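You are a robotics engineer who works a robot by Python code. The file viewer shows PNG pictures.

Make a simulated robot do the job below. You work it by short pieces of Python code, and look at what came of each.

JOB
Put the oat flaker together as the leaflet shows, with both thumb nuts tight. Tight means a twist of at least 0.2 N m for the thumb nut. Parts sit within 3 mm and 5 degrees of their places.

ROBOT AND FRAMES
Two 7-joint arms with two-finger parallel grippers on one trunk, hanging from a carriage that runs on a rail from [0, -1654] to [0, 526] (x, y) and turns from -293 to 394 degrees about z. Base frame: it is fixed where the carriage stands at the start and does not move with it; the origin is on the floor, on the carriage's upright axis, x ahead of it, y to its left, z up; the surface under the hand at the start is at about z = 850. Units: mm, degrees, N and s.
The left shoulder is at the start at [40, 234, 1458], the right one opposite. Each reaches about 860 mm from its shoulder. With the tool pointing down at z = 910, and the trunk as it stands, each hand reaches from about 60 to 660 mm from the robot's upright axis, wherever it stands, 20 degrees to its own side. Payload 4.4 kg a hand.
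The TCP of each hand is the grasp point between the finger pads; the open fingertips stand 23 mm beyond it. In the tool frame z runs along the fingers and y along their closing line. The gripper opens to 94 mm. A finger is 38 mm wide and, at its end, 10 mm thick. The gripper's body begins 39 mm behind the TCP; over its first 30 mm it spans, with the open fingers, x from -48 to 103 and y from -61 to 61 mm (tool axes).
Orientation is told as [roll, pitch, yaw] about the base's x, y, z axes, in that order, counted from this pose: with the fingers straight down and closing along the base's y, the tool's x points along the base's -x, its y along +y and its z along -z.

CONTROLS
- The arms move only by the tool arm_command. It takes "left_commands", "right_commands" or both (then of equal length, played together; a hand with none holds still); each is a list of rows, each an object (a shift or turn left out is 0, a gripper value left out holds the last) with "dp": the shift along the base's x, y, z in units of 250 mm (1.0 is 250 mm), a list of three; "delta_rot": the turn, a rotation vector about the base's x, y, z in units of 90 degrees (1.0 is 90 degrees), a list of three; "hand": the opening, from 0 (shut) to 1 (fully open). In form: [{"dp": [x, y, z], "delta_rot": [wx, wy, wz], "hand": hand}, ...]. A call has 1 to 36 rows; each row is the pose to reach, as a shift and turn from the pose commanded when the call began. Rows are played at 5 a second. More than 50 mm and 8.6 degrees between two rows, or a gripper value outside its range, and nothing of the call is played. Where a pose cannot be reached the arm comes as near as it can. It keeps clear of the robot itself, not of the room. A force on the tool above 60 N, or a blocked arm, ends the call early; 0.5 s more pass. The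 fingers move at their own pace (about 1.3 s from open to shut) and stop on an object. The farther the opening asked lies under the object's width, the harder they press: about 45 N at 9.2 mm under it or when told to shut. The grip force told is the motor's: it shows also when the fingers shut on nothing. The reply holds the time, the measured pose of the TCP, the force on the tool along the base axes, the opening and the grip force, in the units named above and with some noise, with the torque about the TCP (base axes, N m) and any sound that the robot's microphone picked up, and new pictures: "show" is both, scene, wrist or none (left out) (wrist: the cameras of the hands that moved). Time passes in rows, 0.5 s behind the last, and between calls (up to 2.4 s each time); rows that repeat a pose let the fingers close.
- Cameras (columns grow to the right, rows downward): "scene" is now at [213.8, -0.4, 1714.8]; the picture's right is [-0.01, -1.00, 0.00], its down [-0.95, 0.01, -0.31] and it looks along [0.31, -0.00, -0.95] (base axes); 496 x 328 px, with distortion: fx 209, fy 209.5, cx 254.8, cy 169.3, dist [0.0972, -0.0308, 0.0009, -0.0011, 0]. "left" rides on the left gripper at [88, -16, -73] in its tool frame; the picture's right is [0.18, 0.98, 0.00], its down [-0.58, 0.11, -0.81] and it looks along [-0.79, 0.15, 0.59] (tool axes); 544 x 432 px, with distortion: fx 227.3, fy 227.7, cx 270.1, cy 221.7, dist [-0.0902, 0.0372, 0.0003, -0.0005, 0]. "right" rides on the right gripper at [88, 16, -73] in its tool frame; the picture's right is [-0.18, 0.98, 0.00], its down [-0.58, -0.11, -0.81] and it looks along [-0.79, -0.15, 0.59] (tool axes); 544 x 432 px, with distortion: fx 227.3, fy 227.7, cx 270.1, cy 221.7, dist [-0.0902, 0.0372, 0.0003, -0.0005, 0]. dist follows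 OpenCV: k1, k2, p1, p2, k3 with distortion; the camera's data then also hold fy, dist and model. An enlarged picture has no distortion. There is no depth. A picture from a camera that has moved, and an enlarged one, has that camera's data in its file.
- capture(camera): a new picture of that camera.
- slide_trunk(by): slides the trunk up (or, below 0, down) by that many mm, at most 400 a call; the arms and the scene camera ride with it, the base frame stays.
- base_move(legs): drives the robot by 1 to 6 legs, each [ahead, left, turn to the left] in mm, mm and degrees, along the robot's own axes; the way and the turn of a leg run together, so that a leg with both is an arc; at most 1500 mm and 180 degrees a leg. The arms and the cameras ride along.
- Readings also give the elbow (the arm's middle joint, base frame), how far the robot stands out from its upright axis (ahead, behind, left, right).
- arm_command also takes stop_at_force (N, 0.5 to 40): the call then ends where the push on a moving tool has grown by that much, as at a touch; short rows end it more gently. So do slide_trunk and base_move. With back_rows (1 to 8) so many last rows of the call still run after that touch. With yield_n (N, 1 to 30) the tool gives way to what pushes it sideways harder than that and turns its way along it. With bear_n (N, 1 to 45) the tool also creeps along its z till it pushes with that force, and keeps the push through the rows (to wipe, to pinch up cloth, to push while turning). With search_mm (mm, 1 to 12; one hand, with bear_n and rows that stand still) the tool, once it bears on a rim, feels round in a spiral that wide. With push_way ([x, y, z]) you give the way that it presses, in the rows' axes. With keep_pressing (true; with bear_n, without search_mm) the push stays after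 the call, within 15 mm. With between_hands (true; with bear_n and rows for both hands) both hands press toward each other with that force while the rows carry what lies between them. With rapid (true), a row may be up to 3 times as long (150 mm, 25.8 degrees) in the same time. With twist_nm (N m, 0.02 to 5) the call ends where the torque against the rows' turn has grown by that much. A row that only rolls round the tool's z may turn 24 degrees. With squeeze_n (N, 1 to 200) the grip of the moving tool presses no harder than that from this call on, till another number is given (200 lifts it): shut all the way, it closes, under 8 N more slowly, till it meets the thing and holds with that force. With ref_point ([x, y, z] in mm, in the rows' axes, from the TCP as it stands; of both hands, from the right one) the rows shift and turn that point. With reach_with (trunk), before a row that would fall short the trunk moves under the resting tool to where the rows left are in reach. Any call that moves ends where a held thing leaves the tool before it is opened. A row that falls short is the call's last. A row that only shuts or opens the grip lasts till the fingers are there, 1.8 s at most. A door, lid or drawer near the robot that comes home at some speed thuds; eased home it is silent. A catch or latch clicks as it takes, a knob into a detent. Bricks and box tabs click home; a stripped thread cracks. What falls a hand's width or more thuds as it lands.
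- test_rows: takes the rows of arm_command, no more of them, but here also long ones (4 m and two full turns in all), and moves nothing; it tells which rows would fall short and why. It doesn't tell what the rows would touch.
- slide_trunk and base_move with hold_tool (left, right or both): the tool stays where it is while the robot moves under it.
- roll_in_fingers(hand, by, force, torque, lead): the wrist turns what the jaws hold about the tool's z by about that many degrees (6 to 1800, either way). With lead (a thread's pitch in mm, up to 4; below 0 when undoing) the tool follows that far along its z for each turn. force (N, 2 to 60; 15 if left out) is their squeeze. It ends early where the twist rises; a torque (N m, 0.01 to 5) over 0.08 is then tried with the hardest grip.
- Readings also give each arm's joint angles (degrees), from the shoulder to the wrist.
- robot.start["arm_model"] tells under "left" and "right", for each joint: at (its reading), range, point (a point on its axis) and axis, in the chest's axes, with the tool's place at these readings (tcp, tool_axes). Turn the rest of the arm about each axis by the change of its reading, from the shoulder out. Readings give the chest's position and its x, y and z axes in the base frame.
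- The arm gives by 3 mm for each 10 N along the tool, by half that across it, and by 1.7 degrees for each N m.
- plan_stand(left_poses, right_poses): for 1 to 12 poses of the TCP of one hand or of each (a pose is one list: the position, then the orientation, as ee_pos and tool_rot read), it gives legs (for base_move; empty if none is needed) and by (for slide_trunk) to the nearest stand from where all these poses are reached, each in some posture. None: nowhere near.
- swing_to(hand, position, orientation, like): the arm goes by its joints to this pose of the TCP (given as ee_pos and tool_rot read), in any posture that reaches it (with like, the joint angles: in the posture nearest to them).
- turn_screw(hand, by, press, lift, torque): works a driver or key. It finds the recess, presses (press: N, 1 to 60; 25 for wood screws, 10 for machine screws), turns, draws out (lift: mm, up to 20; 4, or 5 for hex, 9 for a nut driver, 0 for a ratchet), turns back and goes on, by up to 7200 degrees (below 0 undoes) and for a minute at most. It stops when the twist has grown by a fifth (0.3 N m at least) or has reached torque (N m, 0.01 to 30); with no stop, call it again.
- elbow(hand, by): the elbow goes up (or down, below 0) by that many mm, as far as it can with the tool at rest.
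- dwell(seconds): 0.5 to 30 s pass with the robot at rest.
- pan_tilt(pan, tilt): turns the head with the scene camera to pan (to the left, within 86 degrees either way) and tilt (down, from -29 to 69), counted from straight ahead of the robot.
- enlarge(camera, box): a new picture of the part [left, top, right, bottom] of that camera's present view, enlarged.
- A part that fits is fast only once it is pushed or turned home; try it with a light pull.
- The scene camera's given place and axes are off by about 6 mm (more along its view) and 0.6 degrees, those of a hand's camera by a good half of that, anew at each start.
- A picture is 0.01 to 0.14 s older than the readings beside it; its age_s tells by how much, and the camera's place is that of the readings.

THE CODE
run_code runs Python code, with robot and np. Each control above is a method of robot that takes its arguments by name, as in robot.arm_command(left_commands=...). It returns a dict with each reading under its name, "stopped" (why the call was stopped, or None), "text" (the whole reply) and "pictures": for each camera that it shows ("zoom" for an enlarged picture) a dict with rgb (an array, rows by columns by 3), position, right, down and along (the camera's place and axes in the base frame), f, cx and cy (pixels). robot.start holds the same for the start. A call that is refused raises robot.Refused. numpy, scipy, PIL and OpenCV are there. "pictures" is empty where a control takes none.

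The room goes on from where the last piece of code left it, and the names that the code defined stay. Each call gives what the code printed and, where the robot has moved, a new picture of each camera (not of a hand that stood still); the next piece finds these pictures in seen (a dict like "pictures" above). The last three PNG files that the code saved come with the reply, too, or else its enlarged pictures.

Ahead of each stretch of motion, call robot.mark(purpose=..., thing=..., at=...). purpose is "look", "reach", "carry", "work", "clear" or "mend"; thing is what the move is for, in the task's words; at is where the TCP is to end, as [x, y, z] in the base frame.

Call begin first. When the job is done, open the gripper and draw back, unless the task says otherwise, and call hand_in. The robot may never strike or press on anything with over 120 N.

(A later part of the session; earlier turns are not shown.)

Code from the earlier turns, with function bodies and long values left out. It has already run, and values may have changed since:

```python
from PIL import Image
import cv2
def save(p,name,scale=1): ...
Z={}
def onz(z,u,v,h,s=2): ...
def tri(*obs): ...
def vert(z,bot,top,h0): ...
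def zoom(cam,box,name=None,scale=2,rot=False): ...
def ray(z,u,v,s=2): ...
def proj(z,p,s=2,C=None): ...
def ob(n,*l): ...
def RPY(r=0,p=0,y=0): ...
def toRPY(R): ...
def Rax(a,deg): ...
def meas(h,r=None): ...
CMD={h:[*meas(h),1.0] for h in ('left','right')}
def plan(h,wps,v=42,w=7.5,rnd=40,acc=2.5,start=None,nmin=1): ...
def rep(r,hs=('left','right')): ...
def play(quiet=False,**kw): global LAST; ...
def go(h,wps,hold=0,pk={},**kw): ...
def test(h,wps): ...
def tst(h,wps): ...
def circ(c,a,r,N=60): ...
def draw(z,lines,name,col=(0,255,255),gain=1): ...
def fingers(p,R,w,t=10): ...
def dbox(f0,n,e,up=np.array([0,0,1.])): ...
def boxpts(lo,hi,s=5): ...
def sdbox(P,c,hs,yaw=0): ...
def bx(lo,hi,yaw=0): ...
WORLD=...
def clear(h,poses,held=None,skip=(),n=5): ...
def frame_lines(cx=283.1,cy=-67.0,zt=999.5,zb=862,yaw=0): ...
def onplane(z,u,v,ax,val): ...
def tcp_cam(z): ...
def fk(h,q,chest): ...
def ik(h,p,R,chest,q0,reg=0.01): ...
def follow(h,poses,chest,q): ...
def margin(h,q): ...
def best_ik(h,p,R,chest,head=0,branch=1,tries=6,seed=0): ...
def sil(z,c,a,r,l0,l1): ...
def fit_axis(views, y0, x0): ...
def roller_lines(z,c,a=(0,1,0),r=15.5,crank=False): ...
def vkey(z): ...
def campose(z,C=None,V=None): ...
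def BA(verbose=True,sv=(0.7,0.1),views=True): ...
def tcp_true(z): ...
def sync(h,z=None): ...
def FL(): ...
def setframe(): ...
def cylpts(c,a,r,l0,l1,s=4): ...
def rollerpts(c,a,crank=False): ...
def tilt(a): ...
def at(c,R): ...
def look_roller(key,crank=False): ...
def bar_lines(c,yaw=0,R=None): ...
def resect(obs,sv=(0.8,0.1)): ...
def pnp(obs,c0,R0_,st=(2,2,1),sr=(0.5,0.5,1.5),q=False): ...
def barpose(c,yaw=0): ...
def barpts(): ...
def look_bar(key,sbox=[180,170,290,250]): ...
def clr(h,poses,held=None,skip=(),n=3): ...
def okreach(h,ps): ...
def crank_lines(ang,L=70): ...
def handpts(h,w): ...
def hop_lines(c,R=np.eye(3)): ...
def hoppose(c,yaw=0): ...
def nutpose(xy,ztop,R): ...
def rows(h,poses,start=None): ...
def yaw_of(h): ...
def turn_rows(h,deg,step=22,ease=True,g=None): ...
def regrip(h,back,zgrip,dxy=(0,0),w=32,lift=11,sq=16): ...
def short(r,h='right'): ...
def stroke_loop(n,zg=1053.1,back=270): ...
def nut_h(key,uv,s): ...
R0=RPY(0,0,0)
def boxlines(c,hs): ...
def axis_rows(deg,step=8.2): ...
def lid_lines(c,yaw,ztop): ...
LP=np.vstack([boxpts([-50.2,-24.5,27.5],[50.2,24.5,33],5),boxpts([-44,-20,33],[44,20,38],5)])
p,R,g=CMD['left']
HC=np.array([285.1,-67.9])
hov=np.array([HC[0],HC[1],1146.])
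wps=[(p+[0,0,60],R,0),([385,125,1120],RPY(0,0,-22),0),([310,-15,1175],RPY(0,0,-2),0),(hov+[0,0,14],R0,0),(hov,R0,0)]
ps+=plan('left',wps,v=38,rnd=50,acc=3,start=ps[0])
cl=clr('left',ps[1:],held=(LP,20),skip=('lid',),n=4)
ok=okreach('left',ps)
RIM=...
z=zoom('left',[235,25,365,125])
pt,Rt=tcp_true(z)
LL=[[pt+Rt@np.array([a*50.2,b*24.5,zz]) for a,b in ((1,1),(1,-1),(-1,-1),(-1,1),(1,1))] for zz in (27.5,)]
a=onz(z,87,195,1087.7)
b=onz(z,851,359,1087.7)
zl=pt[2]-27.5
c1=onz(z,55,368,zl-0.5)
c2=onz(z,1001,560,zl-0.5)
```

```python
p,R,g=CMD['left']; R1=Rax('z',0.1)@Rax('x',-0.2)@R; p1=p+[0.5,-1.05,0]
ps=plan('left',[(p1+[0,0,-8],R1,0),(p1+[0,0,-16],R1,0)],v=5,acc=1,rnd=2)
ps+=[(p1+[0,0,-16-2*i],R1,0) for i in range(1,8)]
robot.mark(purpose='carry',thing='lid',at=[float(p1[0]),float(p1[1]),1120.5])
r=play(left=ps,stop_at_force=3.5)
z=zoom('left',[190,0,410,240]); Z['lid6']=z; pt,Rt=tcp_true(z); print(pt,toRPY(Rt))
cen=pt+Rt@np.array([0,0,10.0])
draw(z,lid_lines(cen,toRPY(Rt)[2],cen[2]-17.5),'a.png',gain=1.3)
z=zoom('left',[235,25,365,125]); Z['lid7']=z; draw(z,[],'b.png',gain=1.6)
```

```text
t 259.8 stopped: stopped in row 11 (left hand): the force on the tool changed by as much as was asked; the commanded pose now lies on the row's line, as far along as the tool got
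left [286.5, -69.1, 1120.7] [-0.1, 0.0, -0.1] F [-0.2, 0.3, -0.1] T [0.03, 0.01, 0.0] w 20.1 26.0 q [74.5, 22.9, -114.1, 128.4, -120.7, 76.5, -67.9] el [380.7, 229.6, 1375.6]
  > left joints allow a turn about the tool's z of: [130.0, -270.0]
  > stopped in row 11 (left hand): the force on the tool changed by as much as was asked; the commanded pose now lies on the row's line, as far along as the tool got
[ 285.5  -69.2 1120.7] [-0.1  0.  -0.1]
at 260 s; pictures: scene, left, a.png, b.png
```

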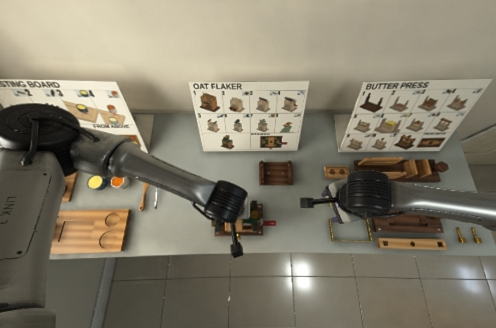

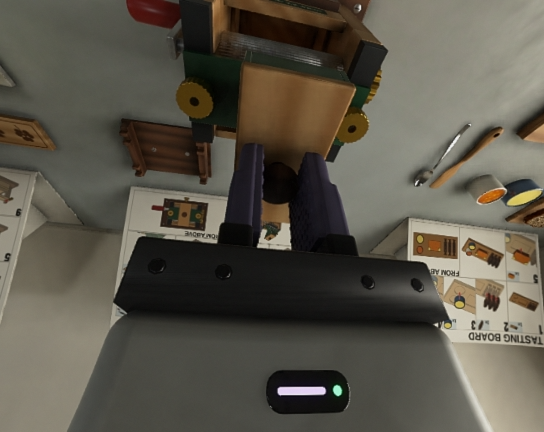

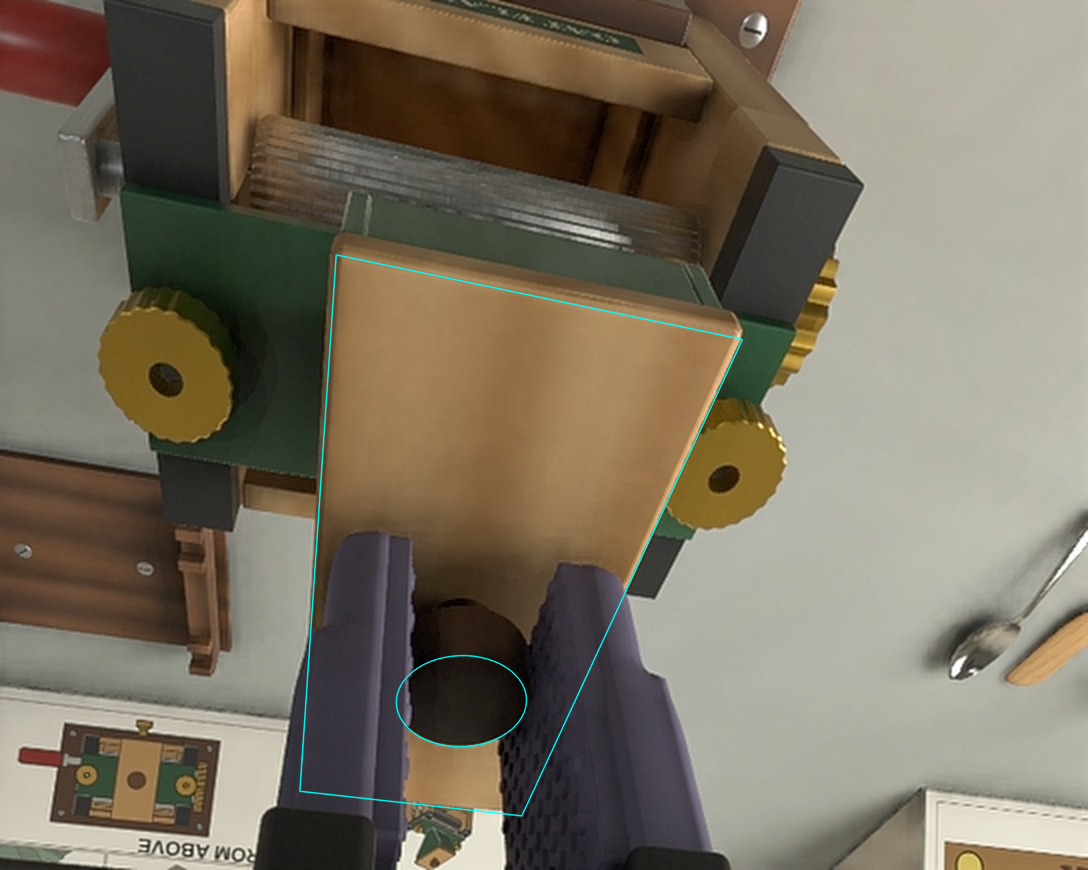

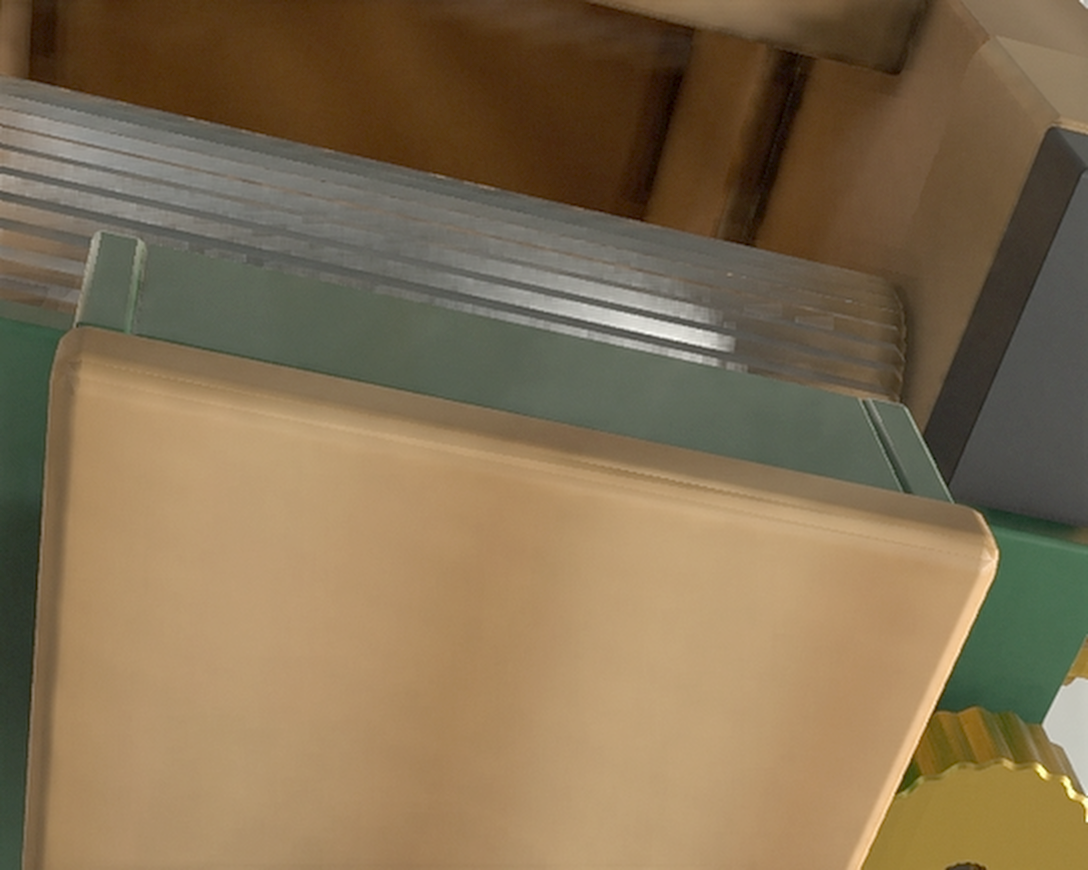

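```python
p,R,g=CMD['left']; g2=40/94
WORLD['lid']=(np.array([285,-68.5,1090.5]),np.array([50.2,24.8,2.8]),0)
pre=[(p,R,g2),(p+[0,0,7],R,g2)]
parkL=np.array([200,130,1175.])
ps=pre+plan('left',[(p+[0,0,50],R,50),(p+[-25,60,70],RPY(0,0,-12),60),(parkL,RPY(0,0,-45),70)],rnd=30,start=pre[-1])
cl=clr('left',ps[1:],n=3); ok=okreach('left',ps)
if ok:
    robot.mark(purpose='clear',thing='lid',at=parkL.tolist())
    r=play(left=ps+[ps[-1]])
    Z['fin_s']=zoom('scene',[200,180,290,250],'a.png')
    Z['fin_l']=zoom('left',[130,0,430,240],'b.png')
```

```text
[(('fingers', 'lid'), (11.4, 0)), (('fingers', 'funnel'), (17.5, 0)), (('rail', 'lid'), (73.4, 0))]
left hand would fall short: row 7, 8, 9, 10, 11, 12 (row 7: joint 4 at its end (1 is at the shoulder); short by 26.0 mm and 5.0 degrees; the last pose is in reach with the trunk moved by -400.0 mm; with reach_with the robot looks for a place from which the row
at 260 s; pictures: scene
```

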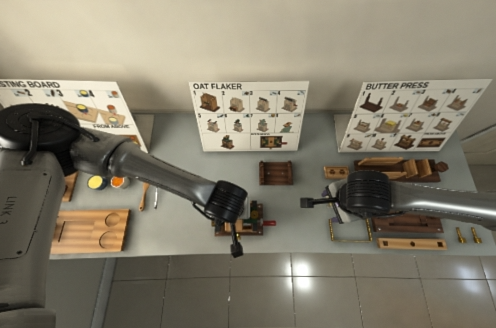

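```python
for parkL,yw in (([300,170,1150],-35),([320,180,1150],-35),([330,200,1130],-35)):
    parkL=np.array(parkL,float)
    ps=pre+plan('left',[(p+[0,0,42],R,50),(p+[10,70,52],RPY(0,0,-10),60),(parkL,RPY(0,0,yw),70)],rnd=25,start=pre[-1])
    cl=clr('left',ps[1:],n=3); ok=okreach('left',ps)
    if ok: break
if ok and cl>8:
    robot.mark(purpose='clear',thing='lid',at=parkL.tolist())
    r=play(left=ps+[ps[-1]])
    Z['fin_s']=zoom('scene',[200,180,290,250],'a.png')
    Z['fin_l']=zoom('left',[0,60,280,300],'b.png')
```

```text
[(('fingers', 'lid'), (11.4, 0)), (('fingers', 'funnel'), (17.5, 0)), (('rail', 'lid'), (73.4, 0))]
every row is in reach
t 262.9 stopped: None
left [298.7, 169.1, 1150.9] [0.0, 0.1, -34.9] F [0.2, 0.8, 0.1] T [-0.01, 0.0, 0.03] w 70.0 0.1 q [88.7, 67.4, -126.1, 137.7, -119.6, 66.3, -138.1] el [207.5, 450.4, 1458.0]
  > left joints allow a turn about the tool's z of: [40.0, -320.0]
at 263 s; pictures: scene, left, a.png, b.png
```

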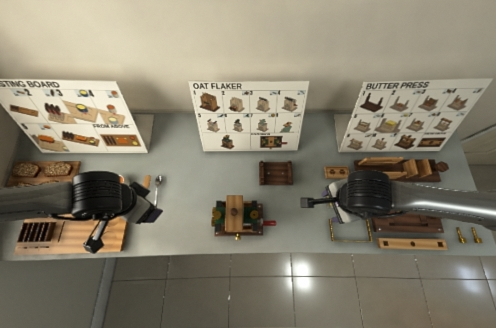

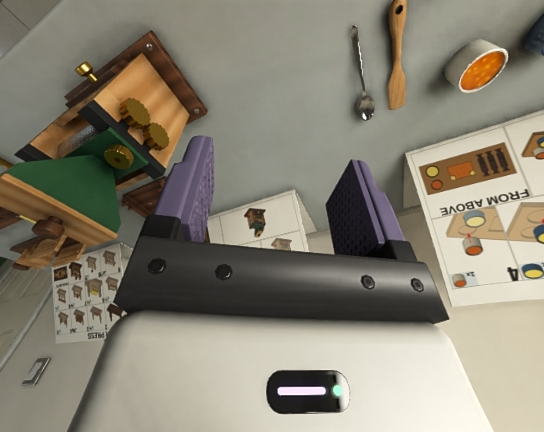

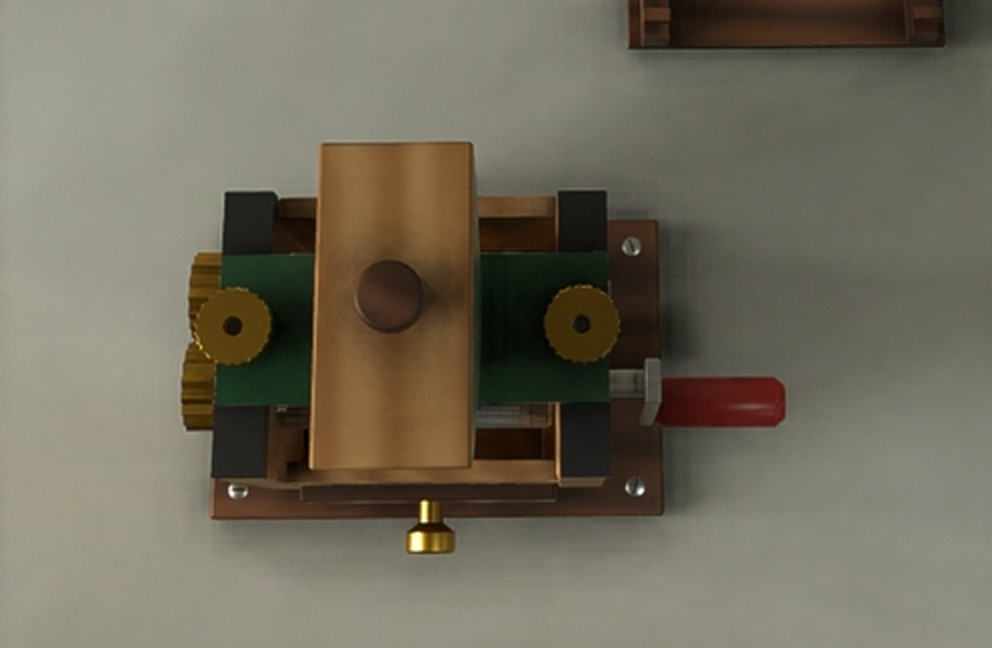

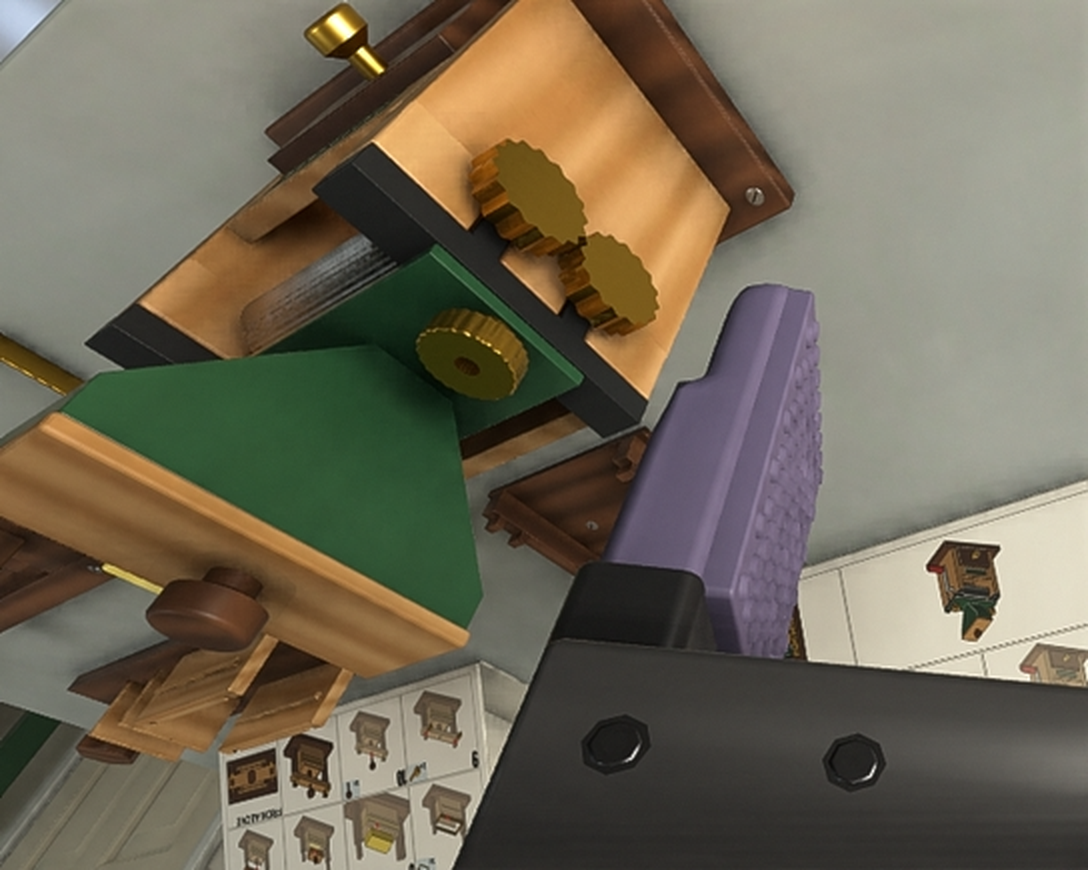

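```python
zoom('scene',[185,76,315,156],'a.png')
z=zoom('left',[55,25,175,125]); Z['fin_d']=z
draw(z,[[[229,-115,y],[229,-21,y]] for y in (864,)]+[[[234.6,0.6,864],[234.6,0.6,1000.2]],[[223.1,26.4,864],[223.1,-162.6,864]]],'b.png',gain=1.7)
s0=robot.start['pictures']['scene']['rgb']; s1=robot.capture(camera='scene')['pictures']['scene']['rgb']
Image.fromarray(cv2.resize(np.vstack([s0[110:290],s1[110:290]]),None,fx=2.4,fy=2.4,interpolation=cv2.INTER_LANCZOS4)).save('c.png')
```

```text
at 263 s; pictures: a.png, b.png, c.png
```

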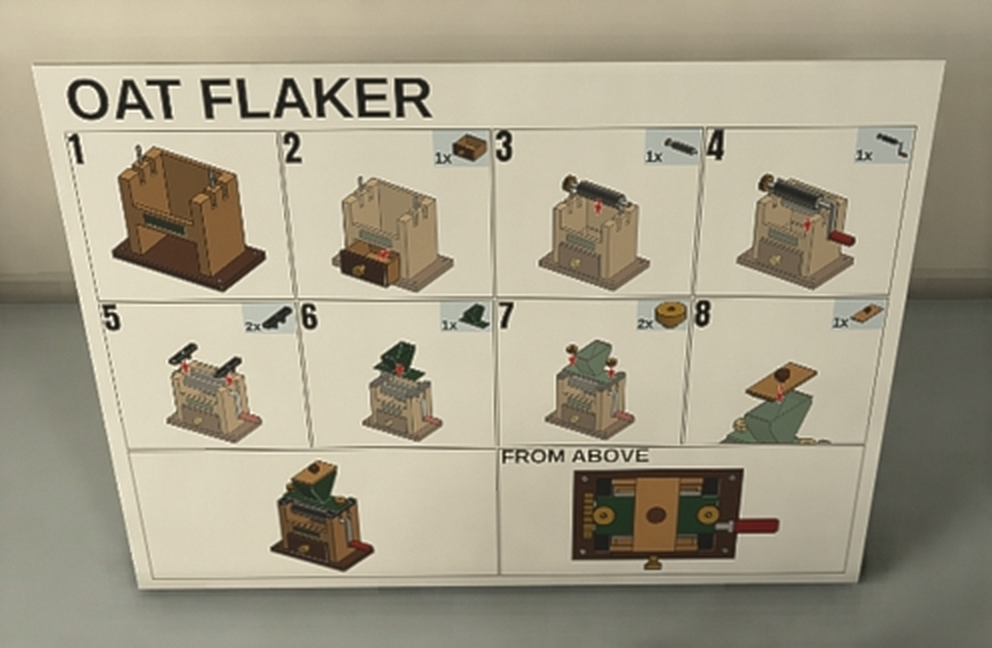

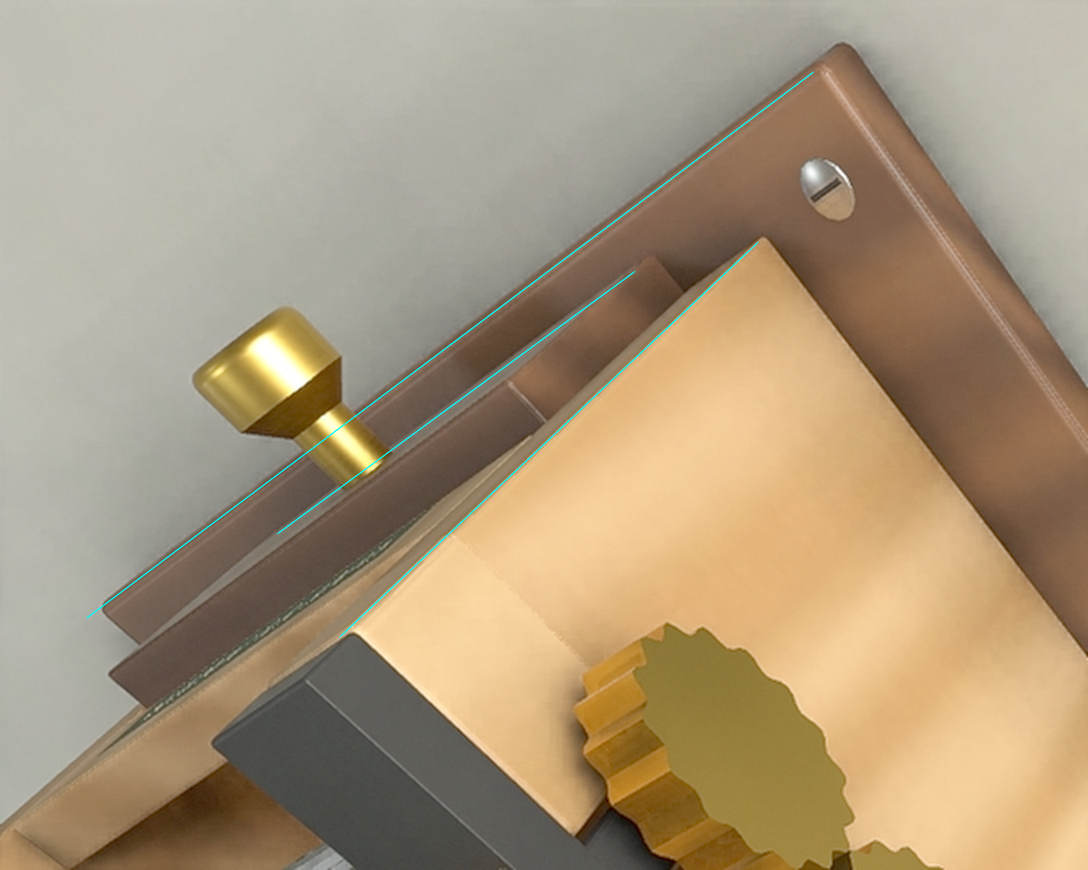

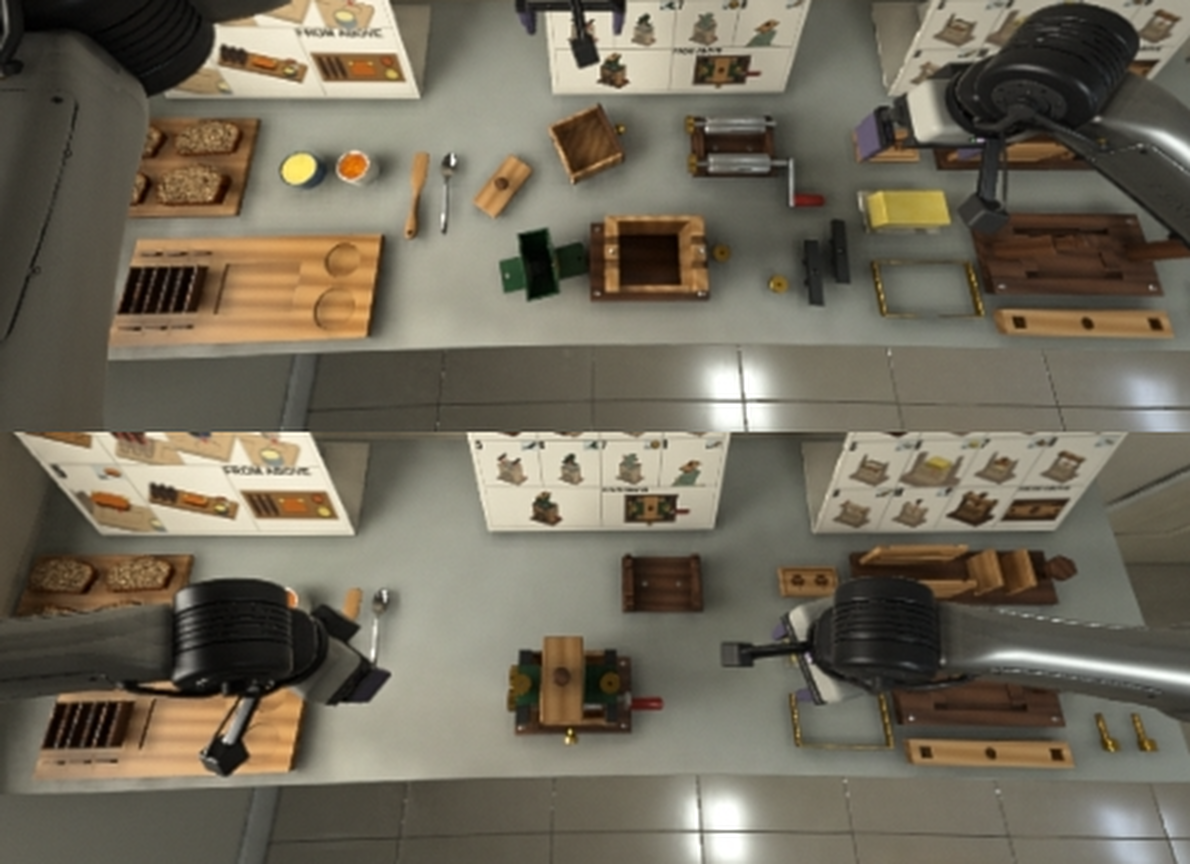

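Request:
hand_in()

```text
Handed in.
```

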